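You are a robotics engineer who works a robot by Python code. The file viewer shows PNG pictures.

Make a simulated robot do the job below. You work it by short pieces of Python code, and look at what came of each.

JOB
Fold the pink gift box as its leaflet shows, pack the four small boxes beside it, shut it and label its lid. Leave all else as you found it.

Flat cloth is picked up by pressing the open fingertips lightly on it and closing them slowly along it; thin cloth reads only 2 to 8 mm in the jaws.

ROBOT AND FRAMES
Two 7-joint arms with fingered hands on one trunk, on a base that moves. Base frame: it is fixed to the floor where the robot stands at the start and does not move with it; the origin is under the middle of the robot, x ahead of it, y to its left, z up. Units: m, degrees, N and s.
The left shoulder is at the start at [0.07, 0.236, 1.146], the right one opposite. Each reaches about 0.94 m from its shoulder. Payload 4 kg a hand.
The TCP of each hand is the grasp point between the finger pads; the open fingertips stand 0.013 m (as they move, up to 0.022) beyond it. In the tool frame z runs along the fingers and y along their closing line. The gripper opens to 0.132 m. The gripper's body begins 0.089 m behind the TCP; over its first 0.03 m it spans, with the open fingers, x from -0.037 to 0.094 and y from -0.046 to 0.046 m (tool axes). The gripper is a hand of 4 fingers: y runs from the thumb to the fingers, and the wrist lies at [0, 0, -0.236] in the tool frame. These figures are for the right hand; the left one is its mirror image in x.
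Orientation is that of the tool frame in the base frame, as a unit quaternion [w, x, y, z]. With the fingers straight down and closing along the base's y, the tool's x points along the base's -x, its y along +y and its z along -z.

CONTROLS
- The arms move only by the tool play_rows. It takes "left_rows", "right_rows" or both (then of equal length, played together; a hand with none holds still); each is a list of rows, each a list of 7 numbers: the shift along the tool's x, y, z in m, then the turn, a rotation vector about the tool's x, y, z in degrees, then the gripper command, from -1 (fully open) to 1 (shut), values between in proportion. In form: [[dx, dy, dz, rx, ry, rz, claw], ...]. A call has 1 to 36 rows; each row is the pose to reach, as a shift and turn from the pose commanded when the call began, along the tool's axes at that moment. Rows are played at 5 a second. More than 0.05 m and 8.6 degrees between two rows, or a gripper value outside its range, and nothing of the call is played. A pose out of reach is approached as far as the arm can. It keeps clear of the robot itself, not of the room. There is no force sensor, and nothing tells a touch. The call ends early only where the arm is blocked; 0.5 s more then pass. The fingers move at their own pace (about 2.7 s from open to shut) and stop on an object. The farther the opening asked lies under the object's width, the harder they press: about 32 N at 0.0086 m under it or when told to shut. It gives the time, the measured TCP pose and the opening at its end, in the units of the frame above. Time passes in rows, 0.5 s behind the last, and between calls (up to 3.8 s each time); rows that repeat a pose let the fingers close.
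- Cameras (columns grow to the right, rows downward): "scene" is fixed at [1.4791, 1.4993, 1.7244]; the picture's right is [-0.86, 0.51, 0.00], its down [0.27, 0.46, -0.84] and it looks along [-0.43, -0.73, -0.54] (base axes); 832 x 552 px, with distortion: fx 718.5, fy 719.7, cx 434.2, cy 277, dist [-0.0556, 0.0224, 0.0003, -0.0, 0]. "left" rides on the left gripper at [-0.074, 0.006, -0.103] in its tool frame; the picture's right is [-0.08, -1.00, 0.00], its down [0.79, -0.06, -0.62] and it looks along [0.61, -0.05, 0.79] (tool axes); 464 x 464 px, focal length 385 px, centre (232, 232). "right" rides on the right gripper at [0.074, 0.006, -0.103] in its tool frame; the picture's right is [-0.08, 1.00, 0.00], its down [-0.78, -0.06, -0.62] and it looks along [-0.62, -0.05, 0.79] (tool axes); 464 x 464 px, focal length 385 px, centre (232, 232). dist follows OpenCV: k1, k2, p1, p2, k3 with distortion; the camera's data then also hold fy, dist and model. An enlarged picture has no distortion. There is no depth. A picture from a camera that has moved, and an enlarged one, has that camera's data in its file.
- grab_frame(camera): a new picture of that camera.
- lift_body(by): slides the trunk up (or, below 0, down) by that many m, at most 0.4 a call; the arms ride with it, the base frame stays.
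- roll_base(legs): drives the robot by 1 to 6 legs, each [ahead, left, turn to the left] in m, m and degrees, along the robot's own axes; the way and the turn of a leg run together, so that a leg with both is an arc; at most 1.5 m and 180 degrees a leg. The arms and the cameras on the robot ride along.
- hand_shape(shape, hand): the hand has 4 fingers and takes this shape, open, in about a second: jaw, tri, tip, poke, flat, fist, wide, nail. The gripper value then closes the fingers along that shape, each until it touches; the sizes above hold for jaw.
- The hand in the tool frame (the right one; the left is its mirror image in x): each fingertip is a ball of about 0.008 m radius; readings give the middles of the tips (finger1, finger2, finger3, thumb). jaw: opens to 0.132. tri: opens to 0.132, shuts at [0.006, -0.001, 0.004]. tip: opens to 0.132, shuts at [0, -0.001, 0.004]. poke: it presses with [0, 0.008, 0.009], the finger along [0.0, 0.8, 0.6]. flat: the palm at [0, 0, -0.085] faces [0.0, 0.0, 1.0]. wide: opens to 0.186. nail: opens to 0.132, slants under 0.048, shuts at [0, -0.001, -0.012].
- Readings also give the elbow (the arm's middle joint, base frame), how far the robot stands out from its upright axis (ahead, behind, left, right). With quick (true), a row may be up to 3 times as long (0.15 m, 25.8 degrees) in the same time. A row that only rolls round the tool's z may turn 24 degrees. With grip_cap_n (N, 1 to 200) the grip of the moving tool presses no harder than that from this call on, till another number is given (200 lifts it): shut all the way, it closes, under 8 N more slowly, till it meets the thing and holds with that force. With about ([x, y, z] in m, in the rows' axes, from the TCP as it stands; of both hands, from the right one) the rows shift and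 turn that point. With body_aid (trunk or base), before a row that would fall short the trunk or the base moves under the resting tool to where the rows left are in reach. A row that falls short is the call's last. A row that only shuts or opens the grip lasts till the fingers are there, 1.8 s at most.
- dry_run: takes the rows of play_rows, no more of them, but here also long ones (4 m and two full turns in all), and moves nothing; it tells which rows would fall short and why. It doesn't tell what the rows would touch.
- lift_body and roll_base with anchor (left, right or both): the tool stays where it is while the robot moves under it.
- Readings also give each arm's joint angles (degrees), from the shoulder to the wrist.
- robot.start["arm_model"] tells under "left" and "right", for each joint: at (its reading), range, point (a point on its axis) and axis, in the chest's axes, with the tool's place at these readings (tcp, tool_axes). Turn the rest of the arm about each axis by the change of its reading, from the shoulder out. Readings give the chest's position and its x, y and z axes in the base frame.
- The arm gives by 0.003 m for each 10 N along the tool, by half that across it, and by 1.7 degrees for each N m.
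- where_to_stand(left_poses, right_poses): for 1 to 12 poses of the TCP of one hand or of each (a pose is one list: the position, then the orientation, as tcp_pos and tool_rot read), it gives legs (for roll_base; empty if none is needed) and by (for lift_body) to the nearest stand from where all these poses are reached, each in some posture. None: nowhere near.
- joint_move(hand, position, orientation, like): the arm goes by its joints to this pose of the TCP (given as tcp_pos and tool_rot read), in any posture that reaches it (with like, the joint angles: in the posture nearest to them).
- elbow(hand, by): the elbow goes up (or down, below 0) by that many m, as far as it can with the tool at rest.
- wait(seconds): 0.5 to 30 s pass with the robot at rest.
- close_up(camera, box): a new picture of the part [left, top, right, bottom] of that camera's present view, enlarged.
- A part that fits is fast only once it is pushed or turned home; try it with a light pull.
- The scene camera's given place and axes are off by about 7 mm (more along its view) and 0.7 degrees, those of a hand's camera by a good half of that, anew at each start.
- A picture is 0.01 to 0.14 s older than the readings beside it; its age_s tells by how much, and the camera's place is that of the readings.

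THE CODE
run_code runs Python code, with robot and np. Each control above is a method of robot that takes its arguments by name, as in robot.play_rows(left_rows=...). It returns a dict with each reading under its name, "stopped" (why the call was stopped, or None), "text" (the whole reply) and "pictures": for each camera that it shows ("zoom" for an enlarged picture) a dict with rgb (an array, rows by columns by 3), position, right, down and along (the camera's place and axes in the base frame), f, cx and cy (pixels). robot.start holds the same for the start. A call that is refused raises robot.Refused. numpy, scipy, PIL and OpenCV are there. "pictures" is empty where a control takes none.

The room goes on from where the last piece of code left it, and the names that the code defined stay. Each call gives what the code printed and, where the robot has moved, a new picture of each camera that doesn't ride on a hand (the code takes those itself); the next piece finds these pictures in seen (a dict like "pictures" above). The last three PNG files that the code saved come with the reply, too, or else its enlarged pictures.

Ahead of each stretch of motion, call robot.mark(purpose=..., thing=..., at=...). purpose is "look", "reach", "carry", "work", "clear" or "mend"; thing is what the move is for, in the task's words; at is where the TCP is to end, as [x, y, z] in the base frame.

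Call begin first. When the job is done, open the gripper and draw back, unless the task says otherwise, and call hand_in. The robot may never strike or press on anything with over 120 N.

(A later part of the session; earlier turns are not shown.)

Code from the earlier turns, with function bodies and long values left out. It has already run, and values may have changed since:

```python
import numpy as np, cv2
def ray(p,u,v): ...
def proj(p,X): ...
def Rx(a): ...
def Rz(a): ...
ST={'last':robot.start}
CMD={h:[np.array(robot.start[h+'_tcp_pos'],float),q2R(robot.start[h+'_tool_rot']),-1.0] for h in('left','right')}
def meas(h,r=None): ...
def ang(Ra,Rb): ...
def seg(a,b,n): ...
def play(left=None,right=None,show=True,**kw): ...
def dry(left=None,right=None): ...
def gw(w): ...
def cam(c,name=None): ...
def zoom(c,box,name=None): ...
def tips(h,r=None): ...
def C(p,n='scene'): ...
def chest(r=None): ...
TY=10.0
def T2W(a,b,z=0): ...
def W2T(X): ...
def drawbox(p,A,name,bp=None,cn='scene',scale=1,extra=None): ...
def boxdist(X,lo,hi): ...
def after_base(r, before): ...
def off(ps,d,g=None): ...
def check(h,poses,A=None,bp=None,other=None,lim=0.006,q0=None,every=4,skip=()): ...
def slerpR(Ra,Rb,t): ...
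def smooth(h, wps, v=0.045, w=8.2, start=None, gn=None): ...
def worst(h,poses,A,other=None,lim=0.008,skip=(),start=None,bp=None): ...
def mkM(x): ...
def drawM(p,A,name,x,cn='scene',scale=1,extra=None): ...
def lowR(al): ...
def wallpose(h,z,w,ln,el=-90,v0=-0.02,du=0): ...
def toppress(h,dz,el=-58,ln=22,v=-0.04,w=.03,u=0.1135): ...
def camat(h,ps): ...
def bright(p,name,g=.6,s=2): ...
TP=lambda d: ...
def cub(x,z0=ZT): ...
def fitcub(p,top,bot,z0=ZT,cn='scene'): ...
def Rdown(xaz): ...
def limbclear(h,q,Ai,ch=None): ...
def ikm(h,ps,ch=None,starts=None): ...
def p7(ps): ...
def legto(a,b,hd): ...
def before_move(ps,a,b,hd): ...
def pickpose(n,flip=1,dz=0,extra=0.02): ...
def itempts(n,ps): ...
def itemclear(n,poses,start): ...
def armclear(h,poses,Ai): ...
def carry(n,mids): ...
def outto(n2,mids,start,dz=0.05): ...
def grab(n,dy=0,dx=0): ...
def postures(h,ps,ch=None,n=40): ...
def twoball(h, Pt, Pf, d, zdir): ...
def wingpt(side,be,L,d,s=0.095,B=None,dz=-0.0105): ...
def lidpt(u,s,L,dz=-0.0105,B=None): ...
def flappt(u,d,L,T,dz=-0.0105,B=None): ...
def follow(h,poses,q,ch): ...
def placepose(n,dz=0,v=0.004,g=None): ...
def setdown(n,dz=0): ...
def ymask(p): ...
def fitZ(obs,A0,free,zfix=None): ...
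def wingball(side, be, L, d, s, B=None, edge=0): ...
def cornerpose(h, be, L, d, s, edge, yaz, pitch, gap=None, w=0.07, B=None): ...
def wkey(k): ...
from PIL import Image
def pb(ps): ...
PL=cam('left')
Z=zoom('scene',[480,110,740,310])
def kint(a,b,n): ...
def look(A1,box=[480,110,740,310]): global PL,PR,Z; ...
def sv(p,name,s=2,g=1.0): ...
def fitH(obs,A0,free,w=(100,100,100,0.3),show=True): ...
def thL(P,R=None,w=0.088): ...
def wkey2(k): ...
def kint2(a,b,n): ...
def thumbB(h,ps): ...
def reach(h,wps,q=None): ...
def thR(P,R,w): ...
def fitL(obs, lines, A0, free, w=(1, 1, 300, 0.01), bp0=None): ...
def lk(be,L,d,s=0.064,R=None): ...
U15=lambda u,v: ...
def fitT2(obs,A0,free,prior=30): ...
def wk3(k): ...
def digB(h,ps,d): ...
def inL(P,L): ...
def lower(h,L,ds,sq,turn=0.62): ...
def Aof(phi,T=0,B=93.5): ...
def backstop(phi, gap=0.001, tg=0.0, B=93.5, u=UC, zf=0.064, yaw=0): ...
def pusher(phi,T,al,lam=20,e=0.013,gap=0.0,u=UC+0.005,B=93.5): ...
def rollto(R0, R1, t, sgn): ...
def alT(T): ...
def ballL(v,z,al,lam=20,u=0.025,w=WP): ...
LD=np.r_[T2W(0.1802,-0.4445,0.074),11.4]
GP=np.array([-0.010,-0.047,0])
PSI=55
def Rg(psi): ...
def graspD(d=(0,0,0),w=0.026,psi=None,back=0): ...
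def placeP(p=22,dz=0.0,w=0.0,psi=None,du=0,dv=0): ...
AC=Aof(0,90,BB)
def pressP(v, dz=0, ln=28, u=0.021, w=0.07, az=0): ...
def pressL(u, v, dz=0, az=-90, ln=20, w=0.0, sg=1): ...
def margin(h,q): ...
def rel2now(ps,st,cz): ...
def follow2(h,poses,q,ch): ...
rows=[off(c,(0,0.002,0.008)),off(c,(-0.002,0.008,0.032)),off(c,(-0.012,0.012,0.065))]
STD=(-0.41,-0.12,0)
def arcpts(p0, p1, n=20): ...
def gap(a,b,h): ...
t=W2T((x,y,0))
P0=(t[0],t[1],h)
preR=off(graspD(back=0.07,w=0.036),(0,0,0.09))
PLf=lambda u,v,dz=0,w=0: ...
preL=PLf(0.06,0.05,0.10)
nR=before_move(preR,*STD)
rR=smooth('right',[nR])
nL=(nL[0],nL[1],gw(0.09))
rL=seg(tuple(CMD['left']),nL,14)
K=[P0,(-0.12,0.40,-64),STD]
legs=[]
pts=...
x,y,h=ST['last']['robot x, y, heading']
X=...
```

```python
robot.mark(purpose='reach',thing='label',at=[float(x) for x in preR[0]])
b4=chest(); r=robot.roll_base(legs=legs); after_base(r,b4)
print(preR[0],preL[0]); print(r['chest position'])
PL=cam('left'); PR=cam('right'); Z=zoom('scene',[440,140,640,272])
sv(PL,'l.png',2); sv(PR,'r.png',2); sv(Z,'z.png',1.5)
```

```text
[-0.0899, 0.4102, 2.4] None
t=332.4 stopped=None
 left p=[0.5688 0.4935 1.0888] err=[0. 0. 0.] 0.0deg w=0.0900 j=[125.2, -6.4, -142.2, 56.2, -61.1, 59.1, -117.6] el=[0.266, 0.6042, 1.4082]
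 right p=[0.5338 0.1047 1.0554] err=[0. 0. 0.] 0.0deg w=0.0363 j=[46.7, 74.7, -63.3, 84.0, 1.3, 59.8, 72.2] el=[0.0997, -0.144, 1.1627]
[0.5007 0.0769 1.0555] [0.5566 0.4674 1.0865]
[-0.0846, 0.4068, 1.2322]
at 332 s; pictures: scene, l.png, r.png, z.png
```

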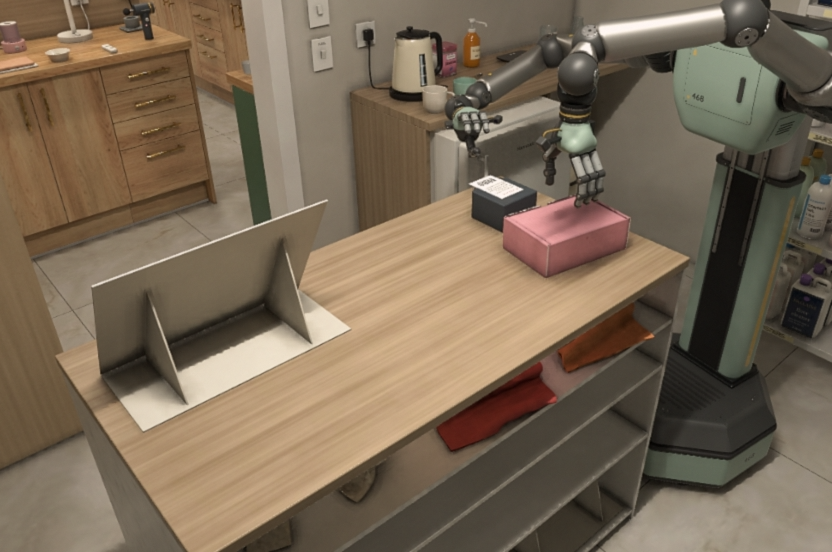

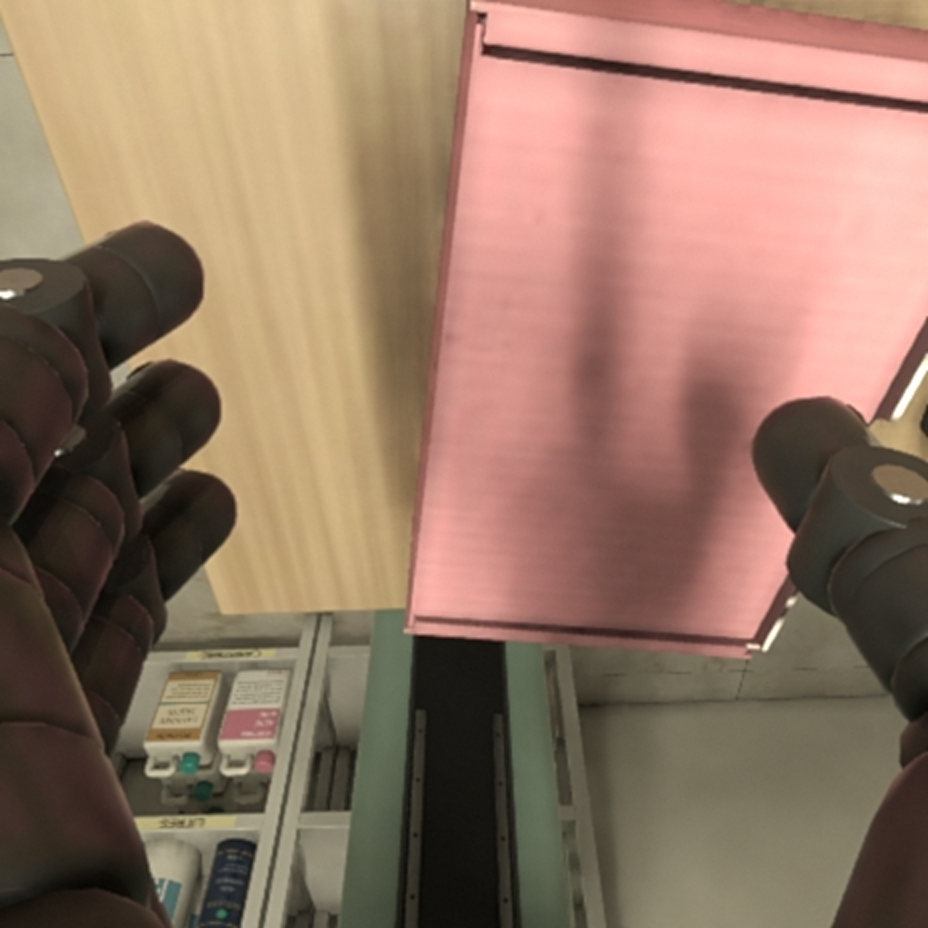

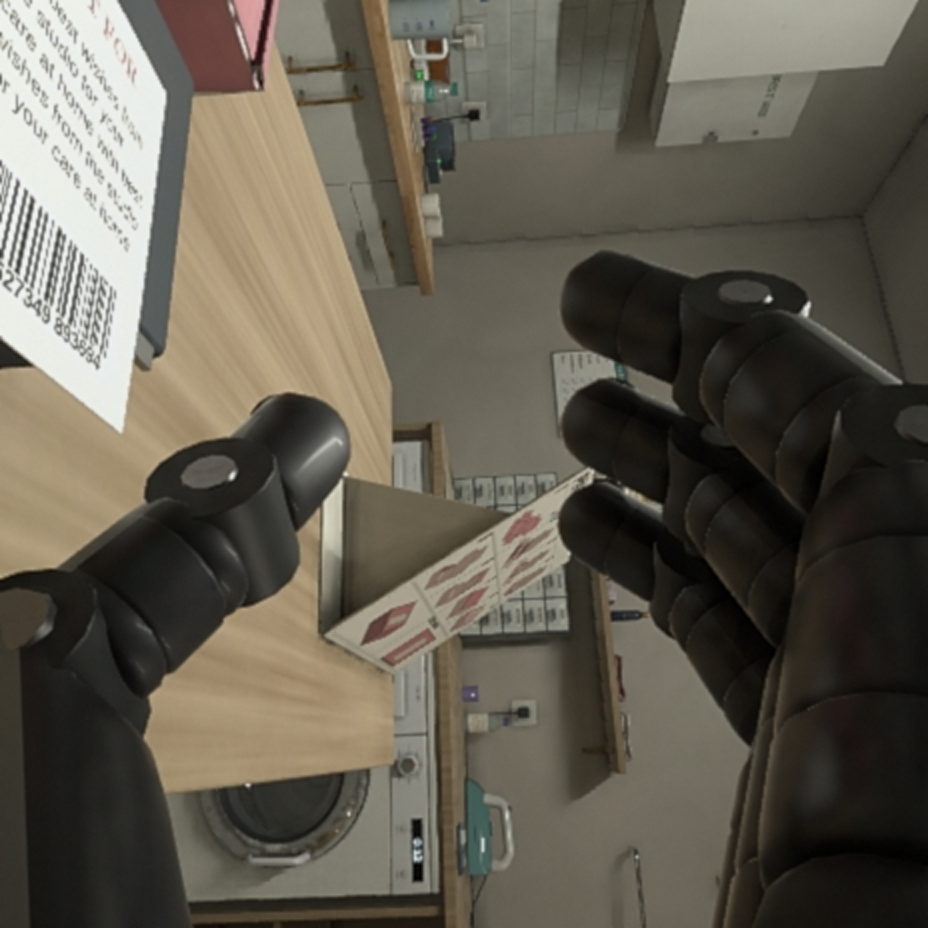

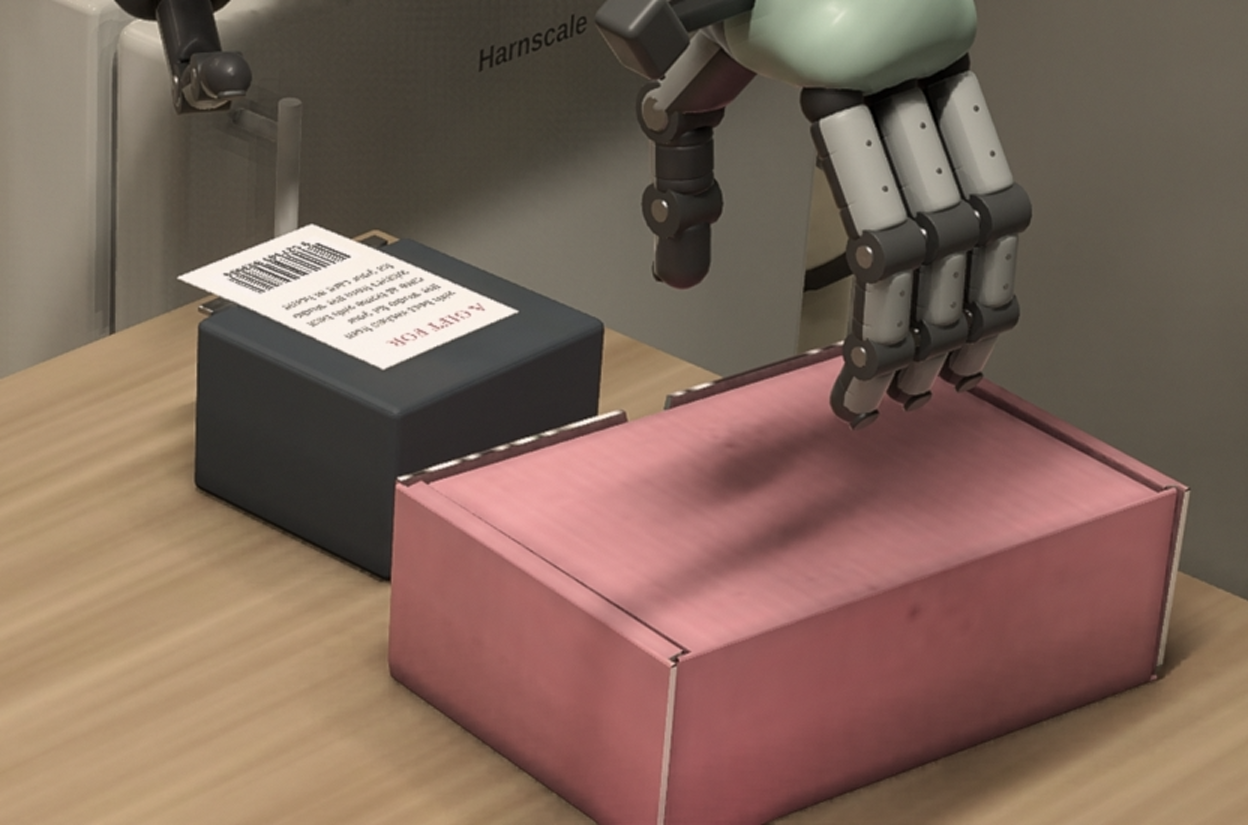

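```python
def labelpts(ld=None,W=0.076,Lh=0.113):
    ld=LD if ld is None else ld
    return np.array([[-W/2,-Lh/2,0],[W/2,-Lh/2,0],[W/2,Lh/2,0],[-W/2,Lh/2,0]])@Rz(ld[3]).T+ld[:3]
def drawpoly(p,cn,polys,name,scale=2,extra=(),g=1.0):
    p=C(p,cn); im=(255*(np.asarray(p['rgb']).astype(float)/255)**g).astype('uint8'); im=cv2.resize(im,None,fx=scale,fy=scale,interpolation=cv2.INTER_CUBIC)
    def px(X): return tuple(int(np.clip(c,-3e4,3e4)*16) for c in (proj(p,X)+.5)*scale-.5)
    for P in polys:
        for a,b in zip(P,np.roll(P,1,0)):
            if min((a-p['position'])@p['along'],(b-p['position'])@p['along'])>0.02: cv2.line(im,px(a),px(b),(0,90,255),1,cv2.LINE_AA,4)
    for X in extra: cv2.circle(im,px(X),48,(0,255,0),1,cv2.LINE_AA,4)
    Image.fromarray(im).save(name)
ZL1=zoom('scene',[440,95,600,201]); PR1=PR
drawpoly(PR,'right',[labelpts()],'r.png',2,tips('right')); drawpoly(ZL1,'scene',[labelpts()],'z.png',1.5,list(tips('right'))+list(tips('left')))
drawbox(PL,AC,'l.png',cn='left',scale=2,extra=tips('left'))
print(labelpts(),graspD()[0])
```

```text
[[0.505  0.1303 0.9648]
 [0.5795 0.1454 0.9648]
 [0.5571 0.2561 0.9648]
 [0.4826 0.2411 0.9648]] [0.5287 0.1411 0.9656]
at 332 s; pictures: r.png, z.png, l.png
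```

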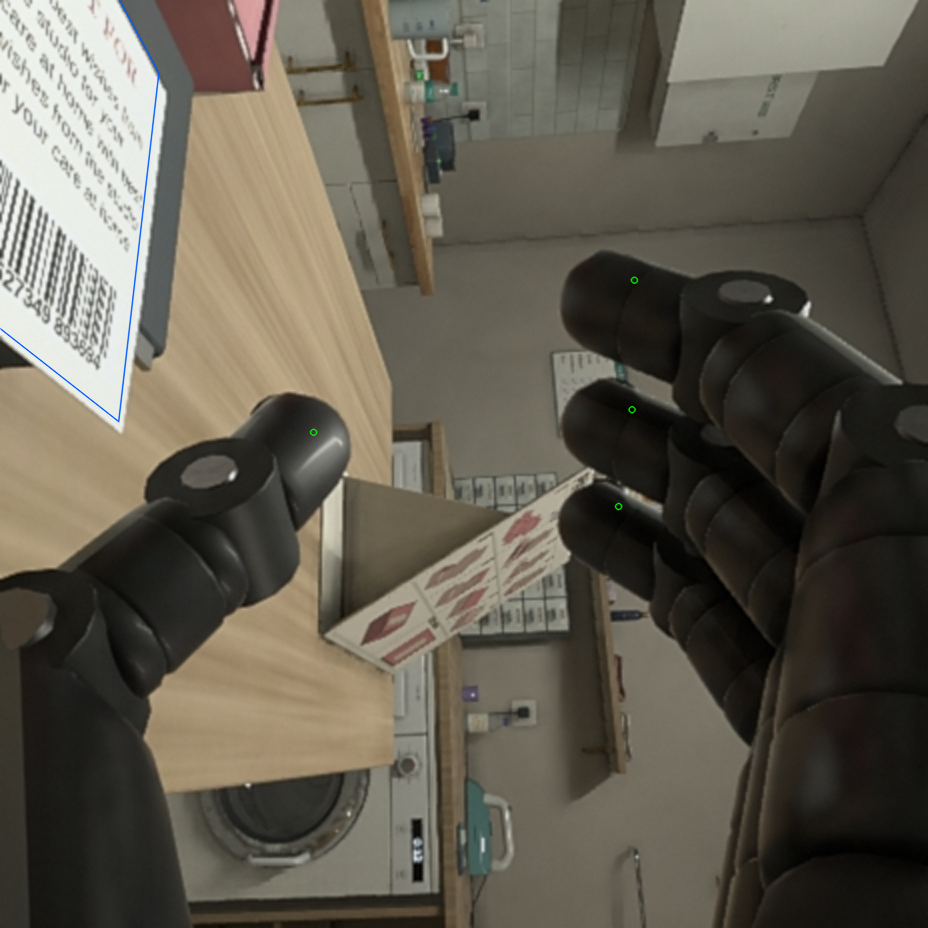

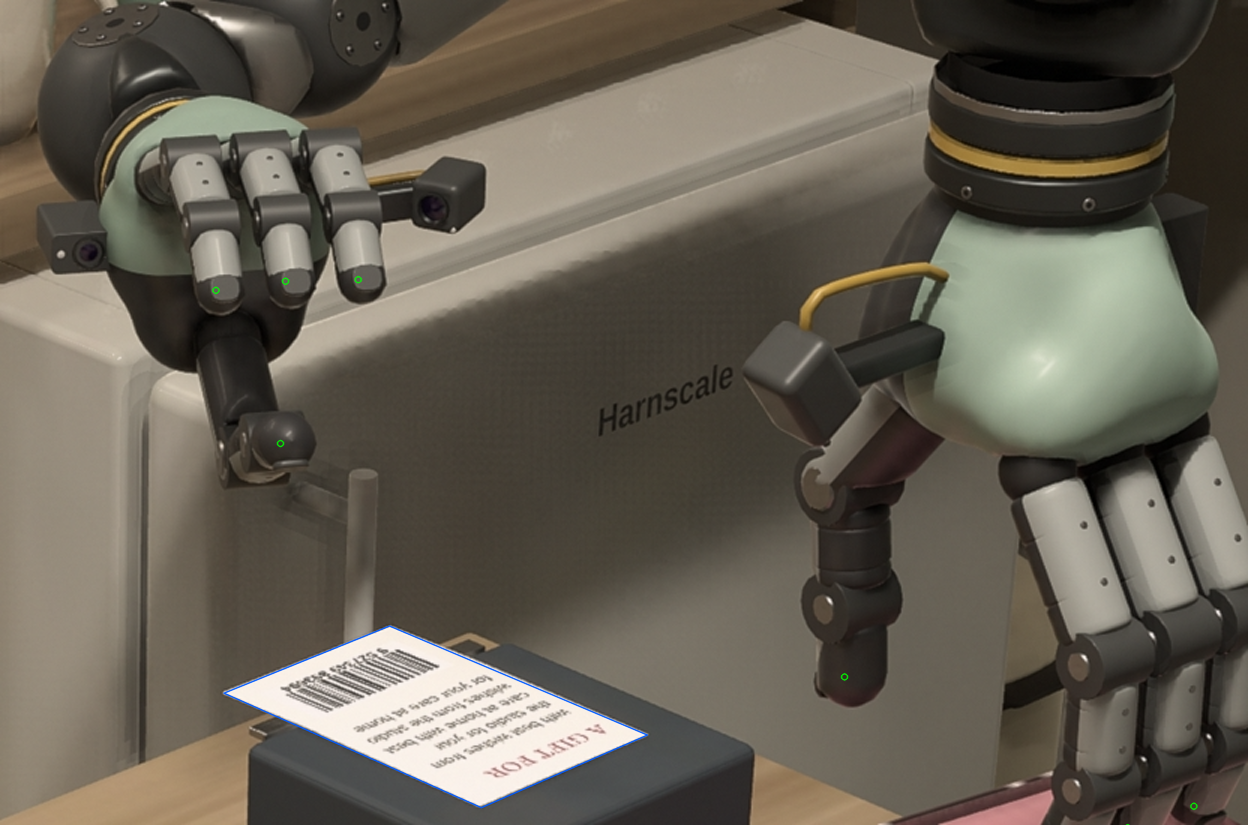

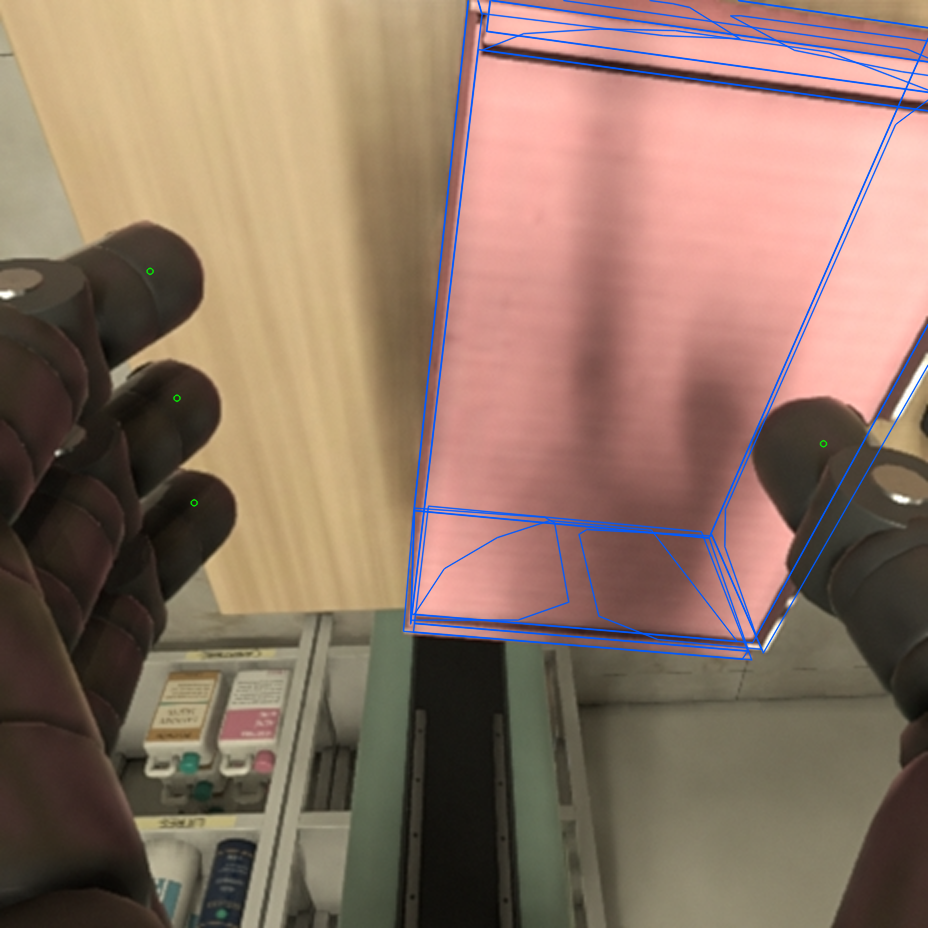

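```python
g0=graspD((0,-0.002,0.004),w=0.030,back=0.034)
rows=smooth('right',[g0],v=0.028)
r=dry(right=rows); print(len(rows),worst('right',rows,AC,other=tuple(CMD['left']),lim=0.015))
check('right',rows,AC)
```

```text
every row is in reach
right fingertips at the last pose, as now bent (base frame): [[0.496, 0.121, 0.995], [0.517, 0.112, 0.996], [0.538, 0.103, 0.995], [0.517, 0.111, 0.941]]
4 {'thtip/disp': (14.0, 3.0)}
r 0 [ 45  74 -64  84   3  59  71]  []
r 3 [ 38  71 -65  81   9  58  68]  []
at 332 s; pictures: scene
```

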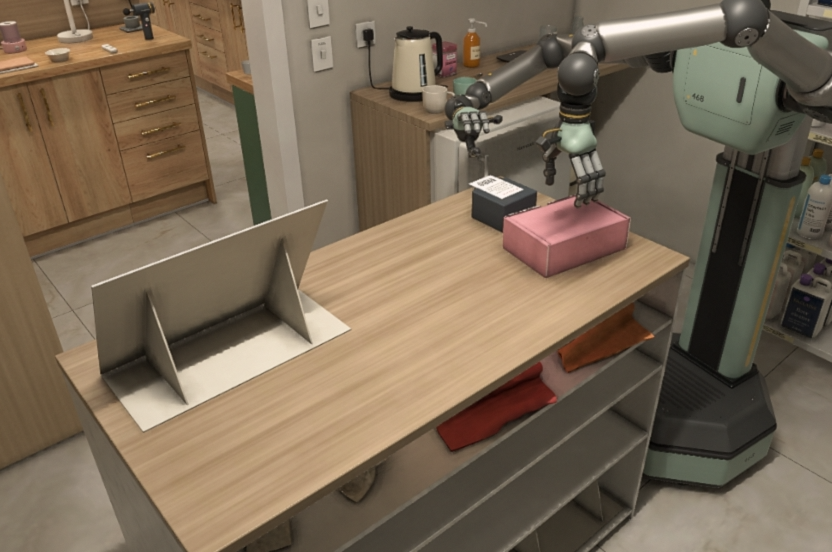

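```python
robot.mark(purpose='reach',thing='label',at=[float(x) for x in graspD()[0]])
play(right=rows)
PR=cam('right'); PR2=PR; Z=zoom('scene',[440,130,560,209]); ZL2=Z
def dispP():
    top=[T2W(a,b,0.072) for a,b in[(0.12,-0.467),(0.238,-0.467),(0.238,-0.361),(0.12,-0.361)]]; bar=[T2W(a,b,0.072) for a,b in[(0.125,-0.48),(0.233,-0.48),(0.233,-0.467),(0.125,-0.467)]]
    return [np.array(top),np.array(bar)]
drawpoly(PR,'right',[labelpts()]+dispP(),'r.png',2,tips('right'),g=0.7); drawpoly(Z,'scene',[labelpts()]+dispP(),'z.png',1.5,tips('right'))
zz=zoom('right',[100,0,340,240]); sv(zz,'r3.png',2,0.7)
```

```text
t=333.7 stopped=None
 left p=[0.5687 0.4939 1.0891] err=[-0.1  0.4  0.3] 0.1deg w=0.0900 j=[125.3, -6.3, -142.1, 56.2, -61.1, 59.1, -117.6] el=[0.2688, 0.6029, 1.407]
 right p=[0.5145 0.1081 0.9678] err=[-1.   0.1 -1.8] 0.3deg w=0.0310 j=[36.0, 71.6, -63.4, 81.7, 9.1, 58.8, 68.3] el=[0.092, -0.1405, 1.1294]
at 334 s; pictures: scene, r.png, z.png, r3.png
```

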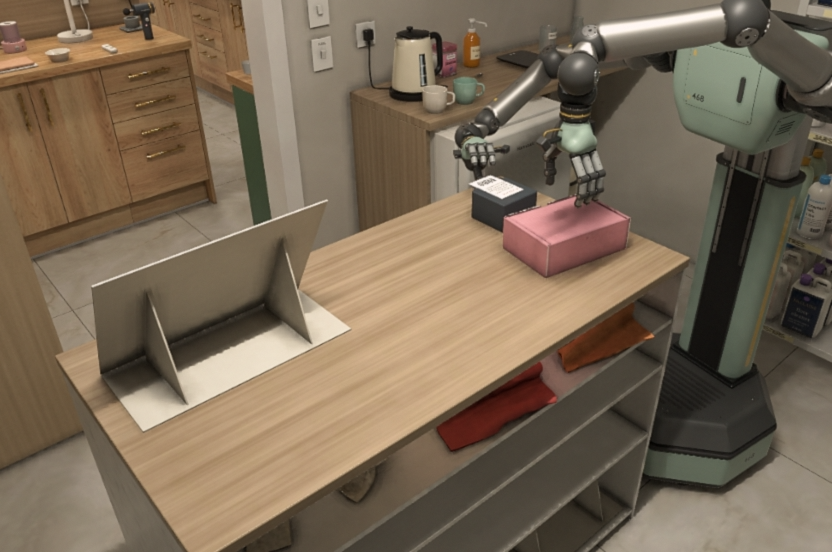

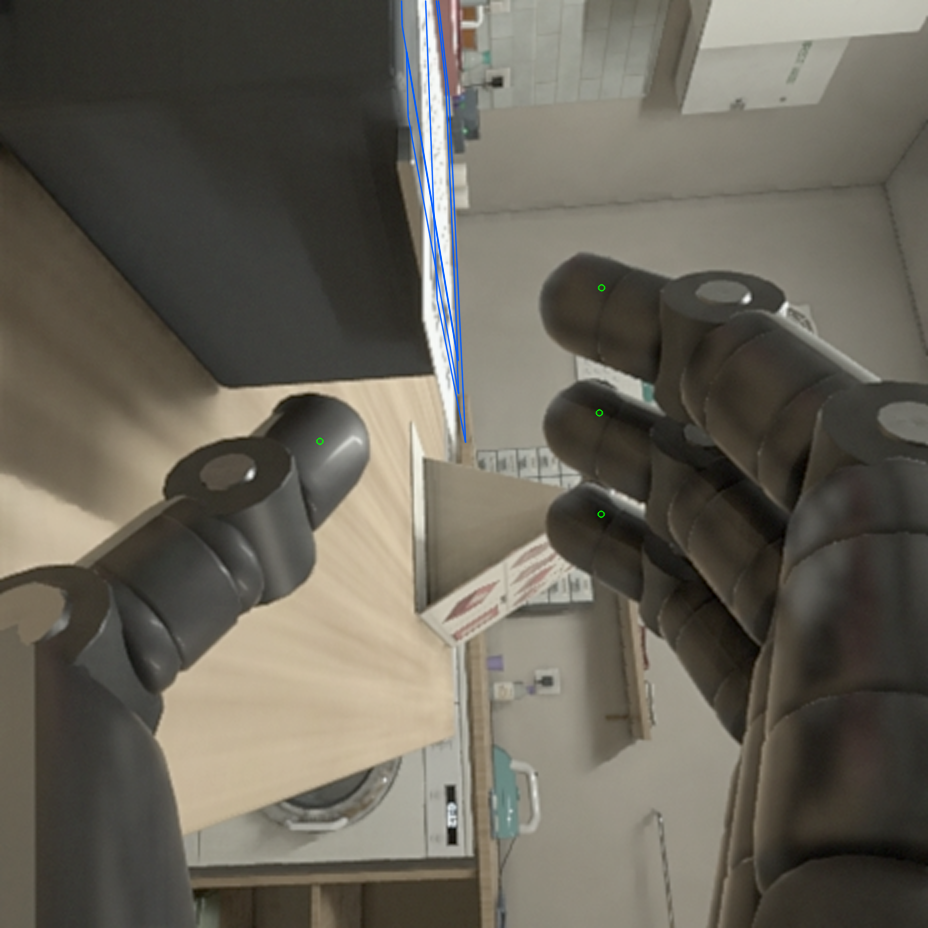

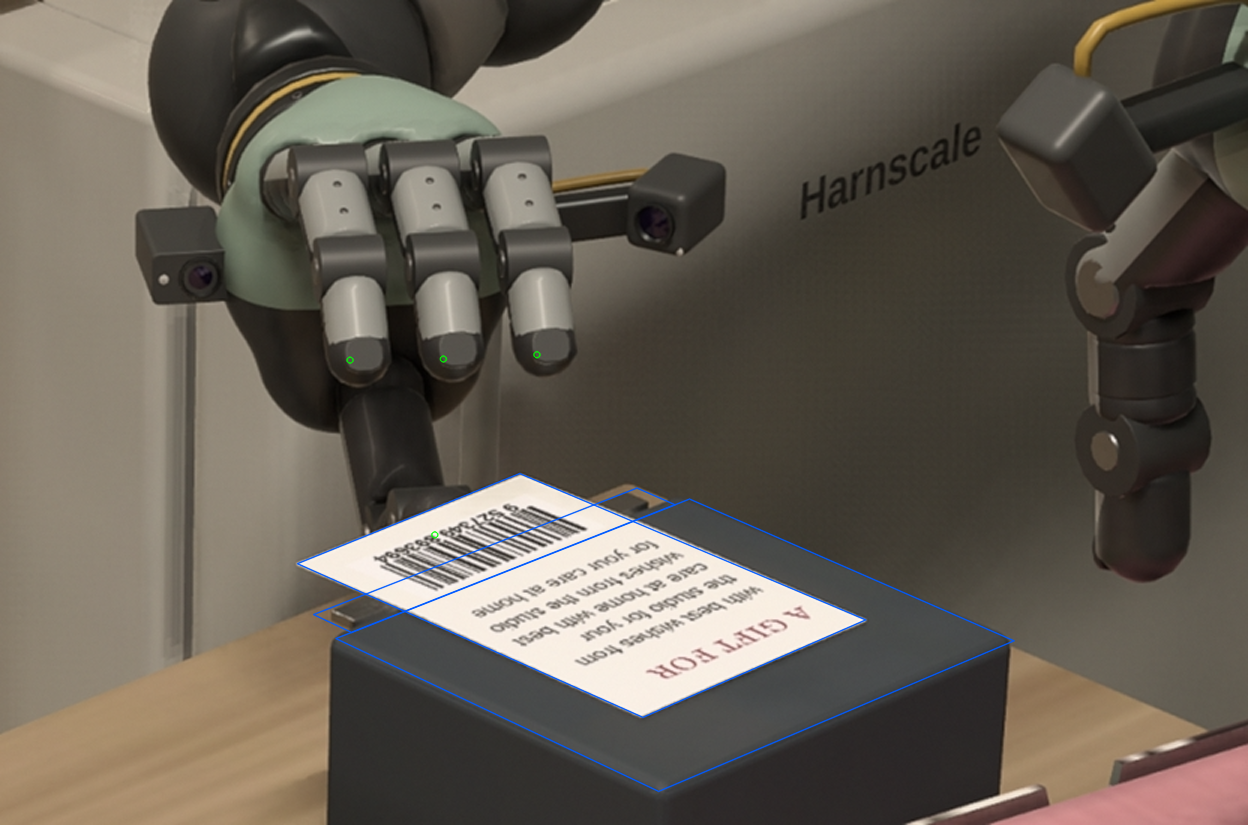

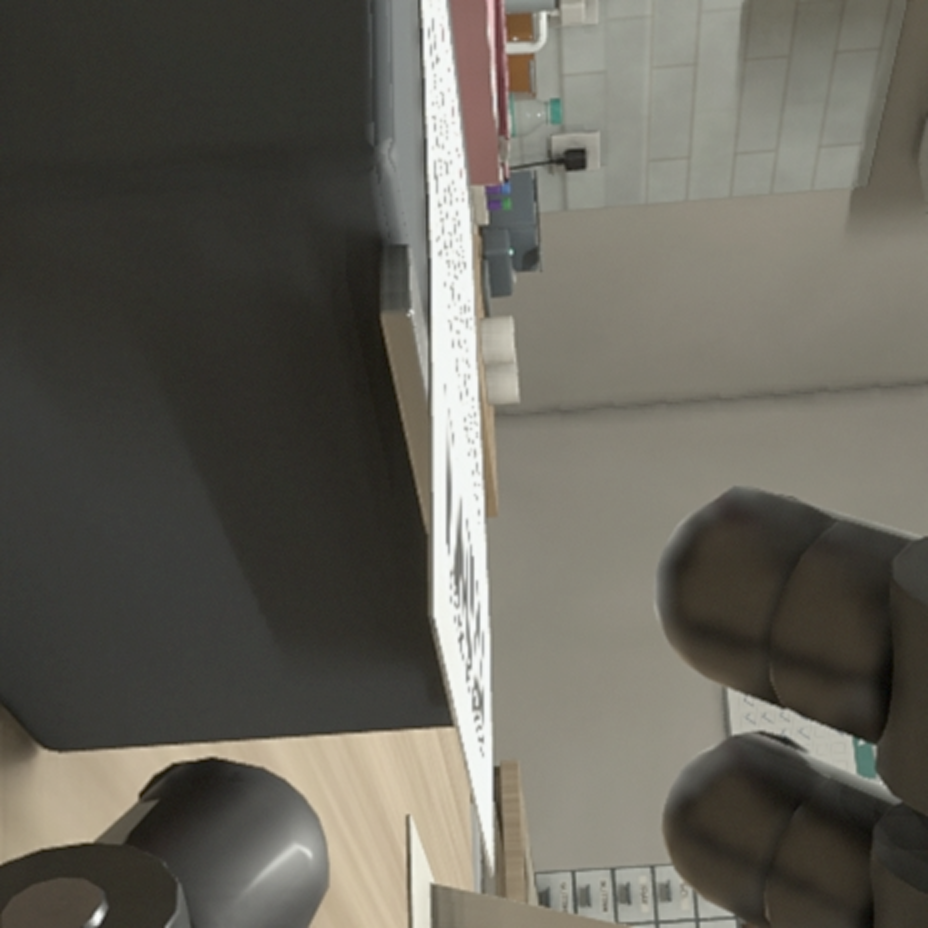

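```python
def rayS(p,cn,u,v,s): return ray(C(p,cn),(u+.5)/s-.5,(v+.5)/s-.5)
def tri2(rays):
    A=sum(np.eye(3)-np.outer(d,d) for o,d in rays); b=sum((np.eye(3)-np.outer(d,d))@o for o,d in rays); X=np.linalg.solve(A,b)
    return X,[round(1000*np.linalg.norm(np.cross(X-o,d)),1) for o,d in rays]
toL=lambda X:Rz(-LD[3])@(X-LD[:3])
for n,a,b,c in [('near free',(434,617),(520,475),None),('far free',(495,880),(298,564),(122,431)),('bar near outer',(411,312),(637,491),None),('bar near inner',(407,247),(649,499),None)]:
    rs=[rayS(zz,'right',*a,2),rayS(ZL2,'scene',*b,1.5)]+([rayS(PR1,'right',*c,2)] if c else [])
    X,e=tri2(rs); print(n,np.round(toL(X),4),e)
    if c: X,e=tri2([rs[0],rs[2]]); print('  hand cam only',np.round(toL(X),4),e)
print('tips',[np.round(toL(t),4) for t in tips('right')])
# tips as the cameras see them
for n,a,b in [('f1',(584,300),(543,346)),('f2',(583,420),(450,352)),('f3',(582,520),(357,356))]:
    X,e=tri2([rayS(PR2,'right',*a,2),rayS(ZL2,'scene',*b,1.5)]); print(n,np.round(toL(X),4),e)
print(ST['last']['right_fingertips'])
```

```text
near free [-0.0415 -0.0609 -0.0023] [np.float64(1.0), np.float64(1.0)]
far free [ 0.0379 -0.0589 -0.0008] [np.float64(2.1), np.float64(1.7), np.float64(1.9)]
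  hand cam only [ 0.0454 -0.0569 -0.0028] [np.float64(0.8), np.float64(0.8)]
bar near outer [-0.0538 -0.0366 -0.0023] [np.float64(3.4), np.float64(3.4)]
bar near inner [-0.0525 -0.0301 -0.0022] [np.float64(2.5), np.float64(2.5)]
tips [array([-0.049 , -0.0626,  0.0261]), array([-0.0299, -0.0758,  0.0264]), array([-0.0113, -0.0892,  0.0274]), array([-0.0314, -0.0782, -0.0216])]
f1 [-0.0607 -0.0712  0.022 ] [np.float64(0.4), np.float64(0.4)]
f2 [-0.038  -0.0806  0.0234] [np.float64(1.0), np.float64(1.0)]
f3 [-0.0177 -0.0924  0.0242] [np.float64(1.3), np.float64(1.3)]
[[0.0232, 0.023, 0.0054], [0.0, 0.0234, 0.0055], [-0.023, 0.0244, 0.0051], [-0.0003, -0.0246, 0.0025]]
at 334 s; pictures: none, as the robot has not moved
```

```python
dg=(0.0005,-0.002,0.0018)
rows=[graspD((0,-0.002,0.0028),w=0.026,back=0.016),graspD(dg,w=0.020,back=0.003),graspD(dg,w=0.014),graspD(dg,w=0.0),graspD(dg,w=0.0)]
r=dry(right=rows)
assert 'every row is in reach' in r['text']
robot.mark(purpose='reach',thing='label',at=[float(x) for x in rows[-1][0]])
play(right=rows)
PR=cam('right'); PR3=PR; Z=zoom('scene',[440,130,560,209]); ZL3=Z
drawpoly(PR,'right',[],'r.png',2,tips('right'),g=0.7); drawpoly(Z,'scene',[labelpts()],'z.png',1.5,tips('right'))
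print([np.round(toL(t),4) for t in tips('right')],ST['last']['right_fingertips'])
```

```text
every row is in reach
right fingertips at the last pose, as now bent (base frame): [[0.51, 0.153, 0.99], [0.531, 0.143, 0.99], [0.552, 0.134, 0.991], [0.53, 0.141, 0.943]]
t=336.3 stopped=None
 left p=[0.5683 0.4947 1.0891] err=[-0.5  1.2  0.3] 0.1deg w=0.0900 j=[125.2, -6.4, -142.1, 56.2, -61.1, 59.1, -117.6] el=[0.2664, 0.6022, 1.4111]
 right p=[0.5289 0.1406 0.9677] err=[-0.7  1.4  0.3] 0.3deg w=0.0001 j=[38.2, 68.8, -64.4, 82.8, 6.6, 54.9, 66.3] el=[0.1095, -0.1318, 1.1234]
[array([-0.0288, -0.0344,  0.0068]), array([-0.0099, -0.0463,  0.0082]), array([ 0.0086, -0.0625,  0.0067]), array([-0.0127, -0.049 , -0.0029])] [[0.023, 0.0038, 0.0044], [0.0007, 0.0053, 0.0055], [-0.0238, 0.0038, 0.0029], [0.0014, -0.0058, 0.0017]]
at 336 s; pictures: scene, r.png, z.png
```

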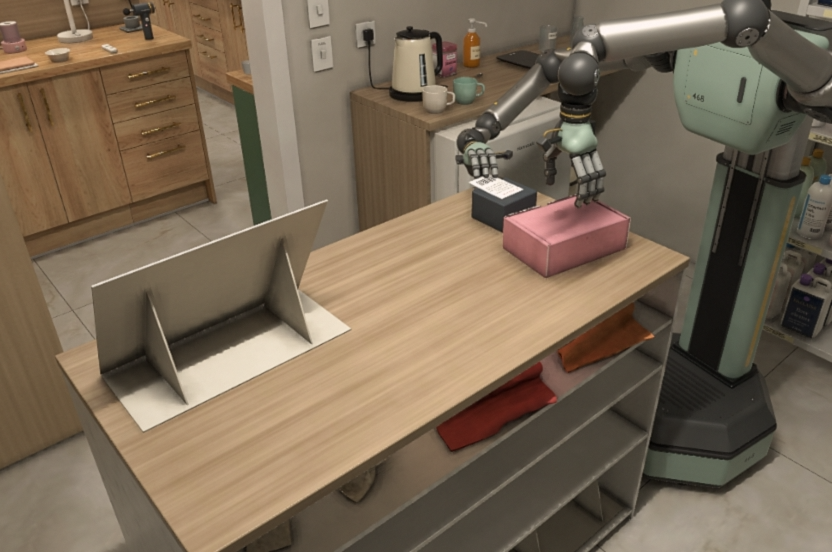

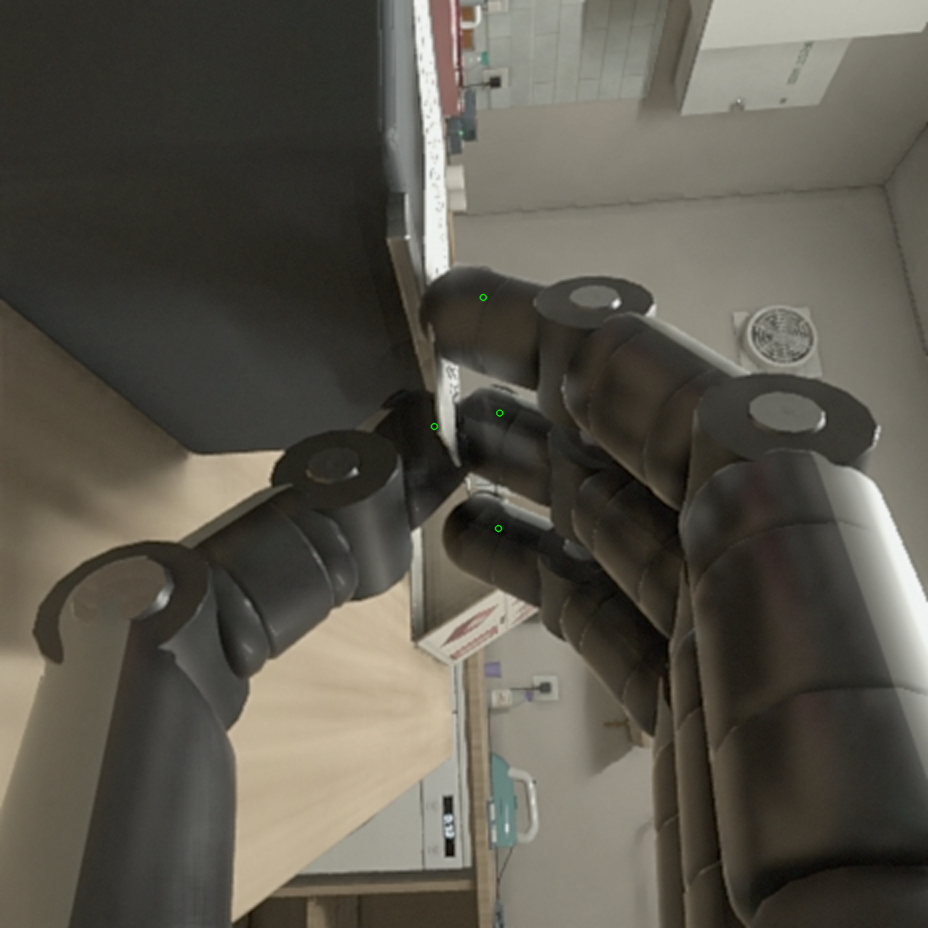

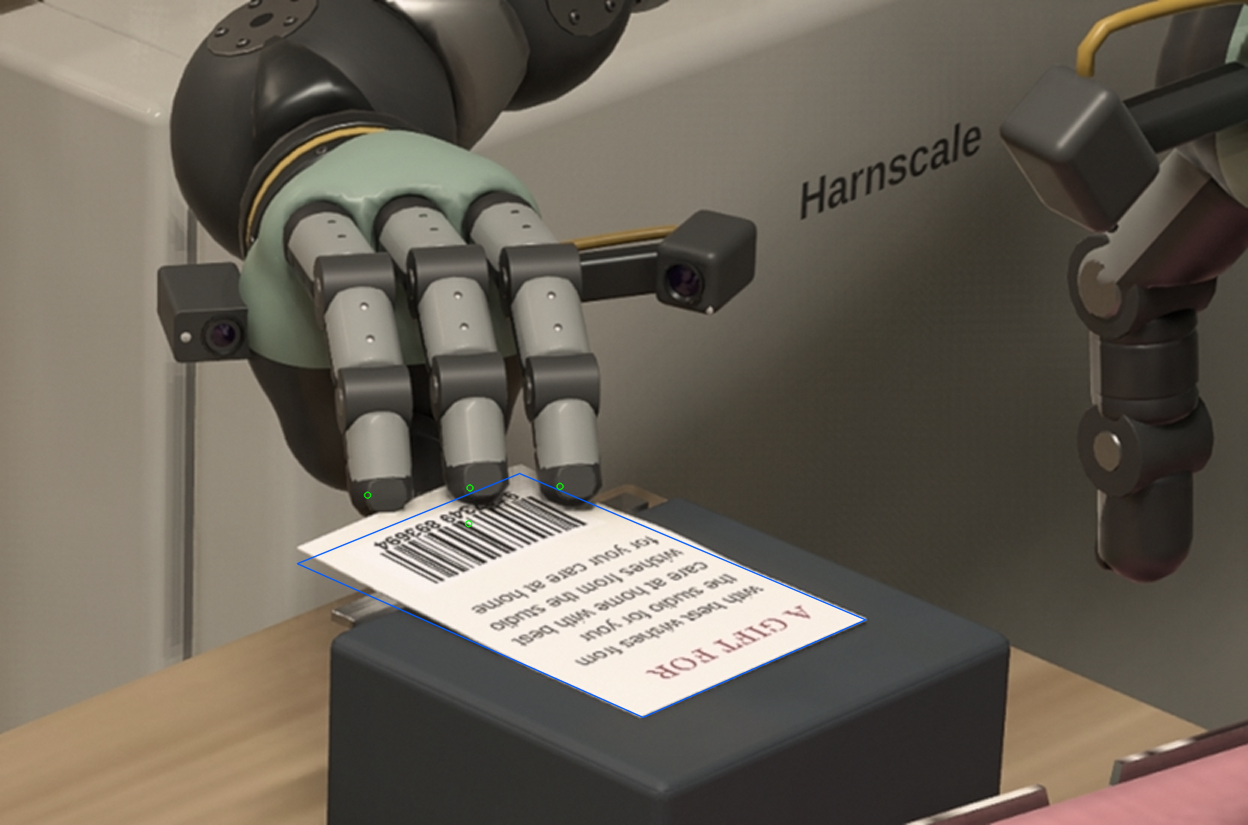

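```python
def peel(dy,dz,p,dx=0):
    R=Rz(LD[3])@Rx(-p)@Rg(PSI); return (LD[:3]+Rz(LD[3])@(GP+np.array(dg)+[dx,dy,dz])-R@[0,-0.00075,0.0045],R,1.0)
rows=[peel(0.001,0.007,4),peel(0.003,0.015,8),peel(0.006,0.024,12),peel(0.010,0.034,16),peel(0.015,0.045,20)]
r=dry(right=rows); print(worst('right',rows,AC,other=tuple(CMD['left']),lim=0.004))
assert 'every row is in reach' in r['text']
robot.mark(purpose='work',thing='label',at=[float(x) for x in rows[-1][0]])
play(right=rows)
PR=cam('right'); Z=zoom('scene',[440,120,560,199])
drawpoly(PR,'right',[],'r.png',2,tips('right'),g=0.7); drawpoly(Z,'scene',[labelpts()]+dispP(),'z.png',1.5,tips('right'))
```

```text
every row is in reach
right fingertips at the last pose, as now bent (base frame): [[0.506, 0.167, 1.011], [0.528, 0.16, 1.017], [0.548, 0.15, 1.02], [0.527, 0.154, 1.007]]
{'f1tip/disp': (1.0, -0.8), 'f2tip/disp': (1.0, -0.8), 'f3tip/disp': (3.0, -0.8), 'th/disp': (-2.0, 1.5), 'thtip/disp': (-8.0, -0.8)}
t=337.8 stopped=None
 left p=[0.5683 0.4946 1.0891] err=[-0.5  1.1  0.3] 0.1deg w=0.0900 j=[125.2, -6.4, -142.2, 56.2, -61.1, 59.2, -117.6] el=[0.2664, 0.6022, 1.4111]
 right p=[0.5245 0.1551 1.0137] err=[-2.1  0.7  0.1] 0.1deg w=0.0001 j=[55.5, 77.7, -69.4, 97.6, -16.4, 38.5, 52.5] el=[0.0952, -0.1502, 1.185]
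at 338 s; pictures: scene, r.png, z.png
```

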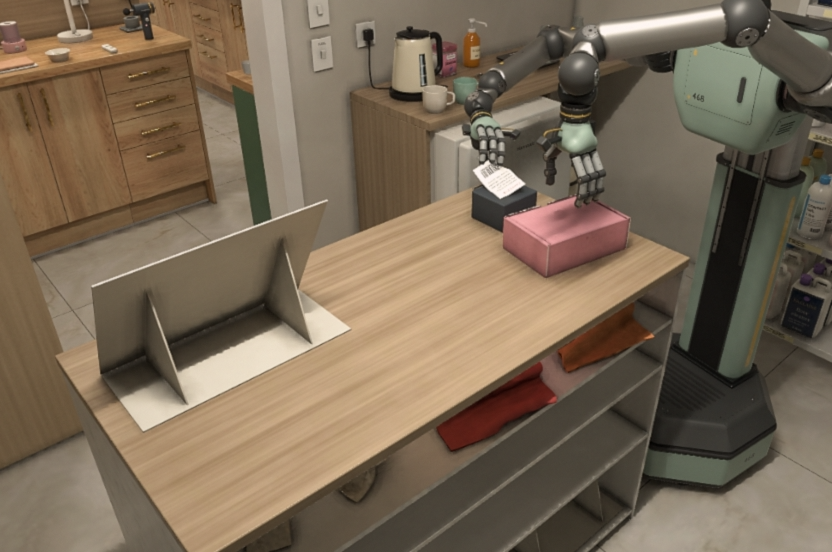

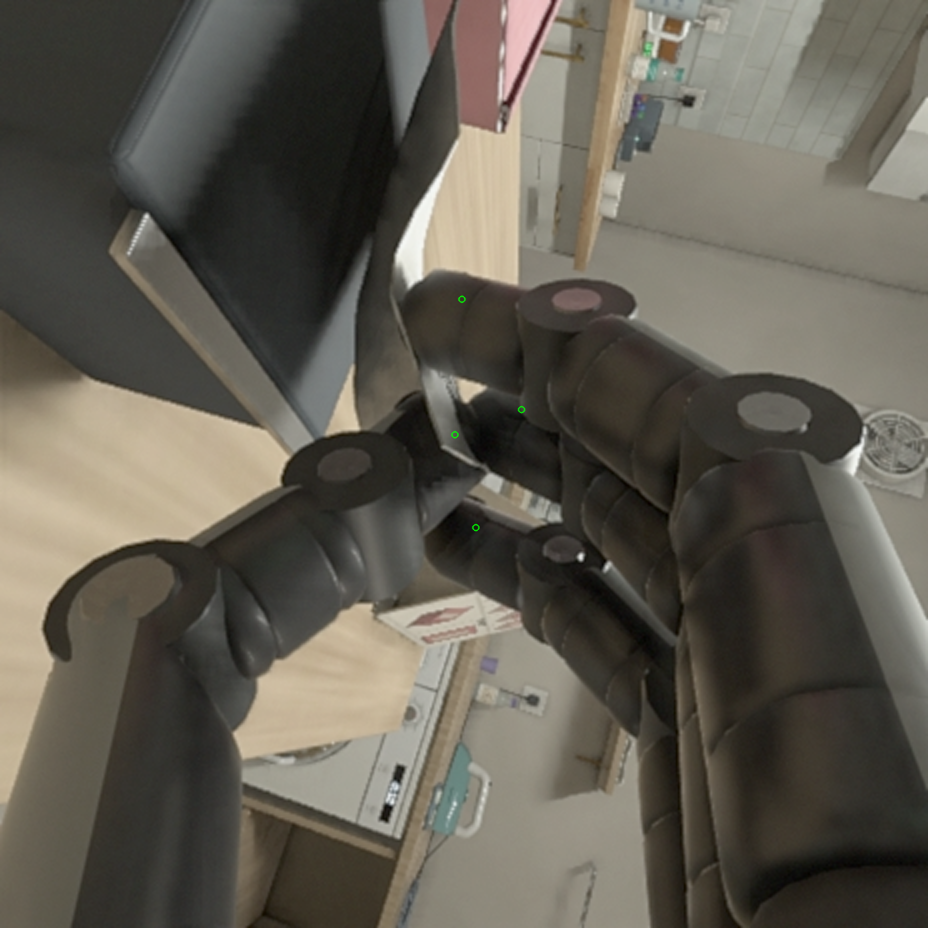

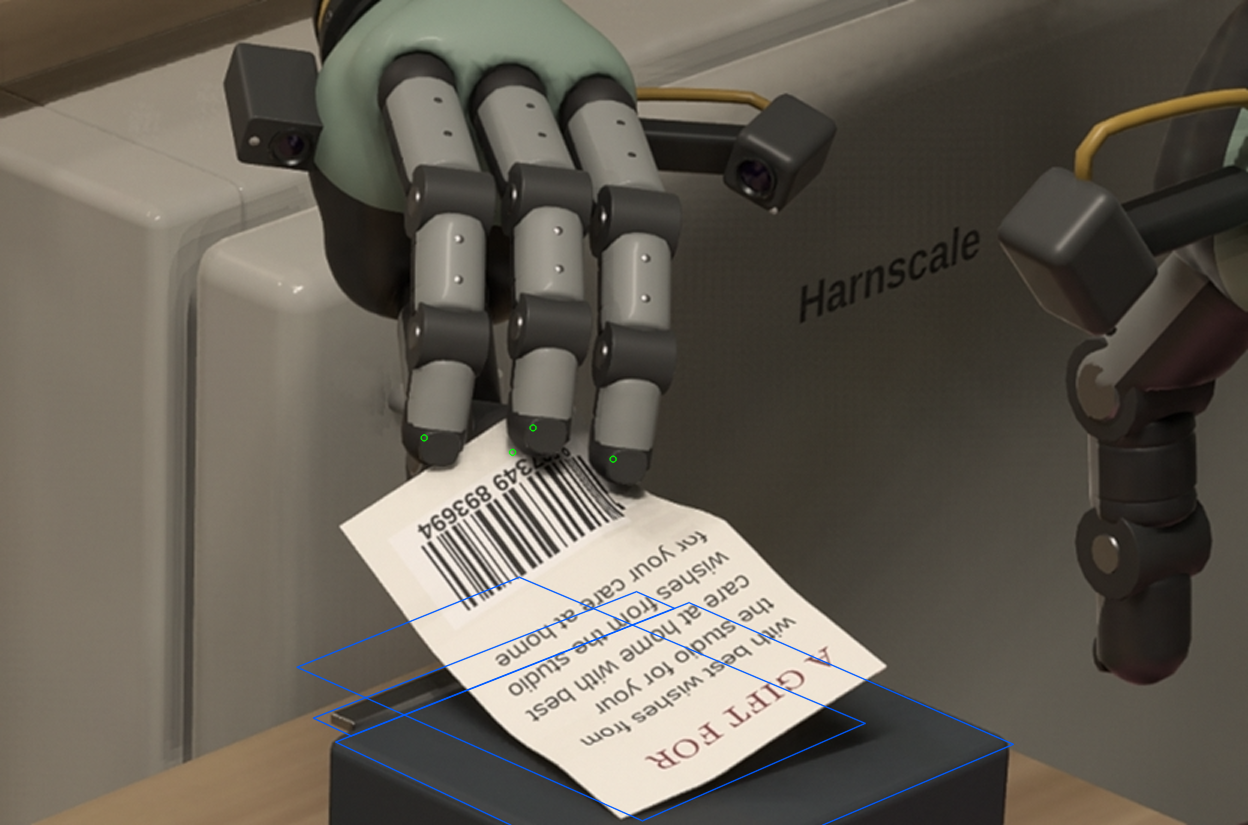

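```python
rows=[peel(0.019,0.057,20),peel(0.025,0.072,19),peel(0.036,0.088,18),peel(0.055,0.098,17)]
r=dry(right=rows); assert 'every row is in reach' in r['text']
robot.mark(purpose='carry',thing='label',at=[float(x) for x in placeP()[0]])
play(right=rows)
PR=cam('right'); Z=zoom('scene',[440,110,580,203]); PL=cam('left')
drawpoly(PR,'right',[],'r.png',2,tips('right'),g=0.7); drawpoly(Z,'scene',dispP(),'z.png',1.5,tips('right')); print(ST['last']['right_fingertips'])
```

```text
every row is in reach
right fingertips at the last pose, as now bent (base frame): [[0.498, 0.205, 1.062], [0.52, 0.201, 1.073], [0.54, 0.186, 1.069], [0.519, 0.193, 1.062]]
t=339.2 stopped=None
 left p=[0.5684 0.4944 1.089 ] err=[-0.4  0.9  0.2] 0.1deg w=0.0900 j=[125.2, -6.4, -142.2, 56.2, -61.1, 59.1, -117.6] el=[0.2664, 0.6022, 1.4111]
 right p=[0.5188 0.1929 1.0646] err=[ 0.1 -0.6 -1.8] 0.3deg w=0.0001 j=[56.9, 78.3, -65.5, 104.7, -16.7, 33.9, 59.8] el=[0.0928, -0.1538, 1.1891]
[[0.0232, 0.0019, 0.0037], [-0.0003, 0.0081, 0.0055], [-0.0227, 0.0001, 0.003], [0.0003, -0.0041, 0.0009]]
at 339 s; pictures: scene, r.png, z.png
```

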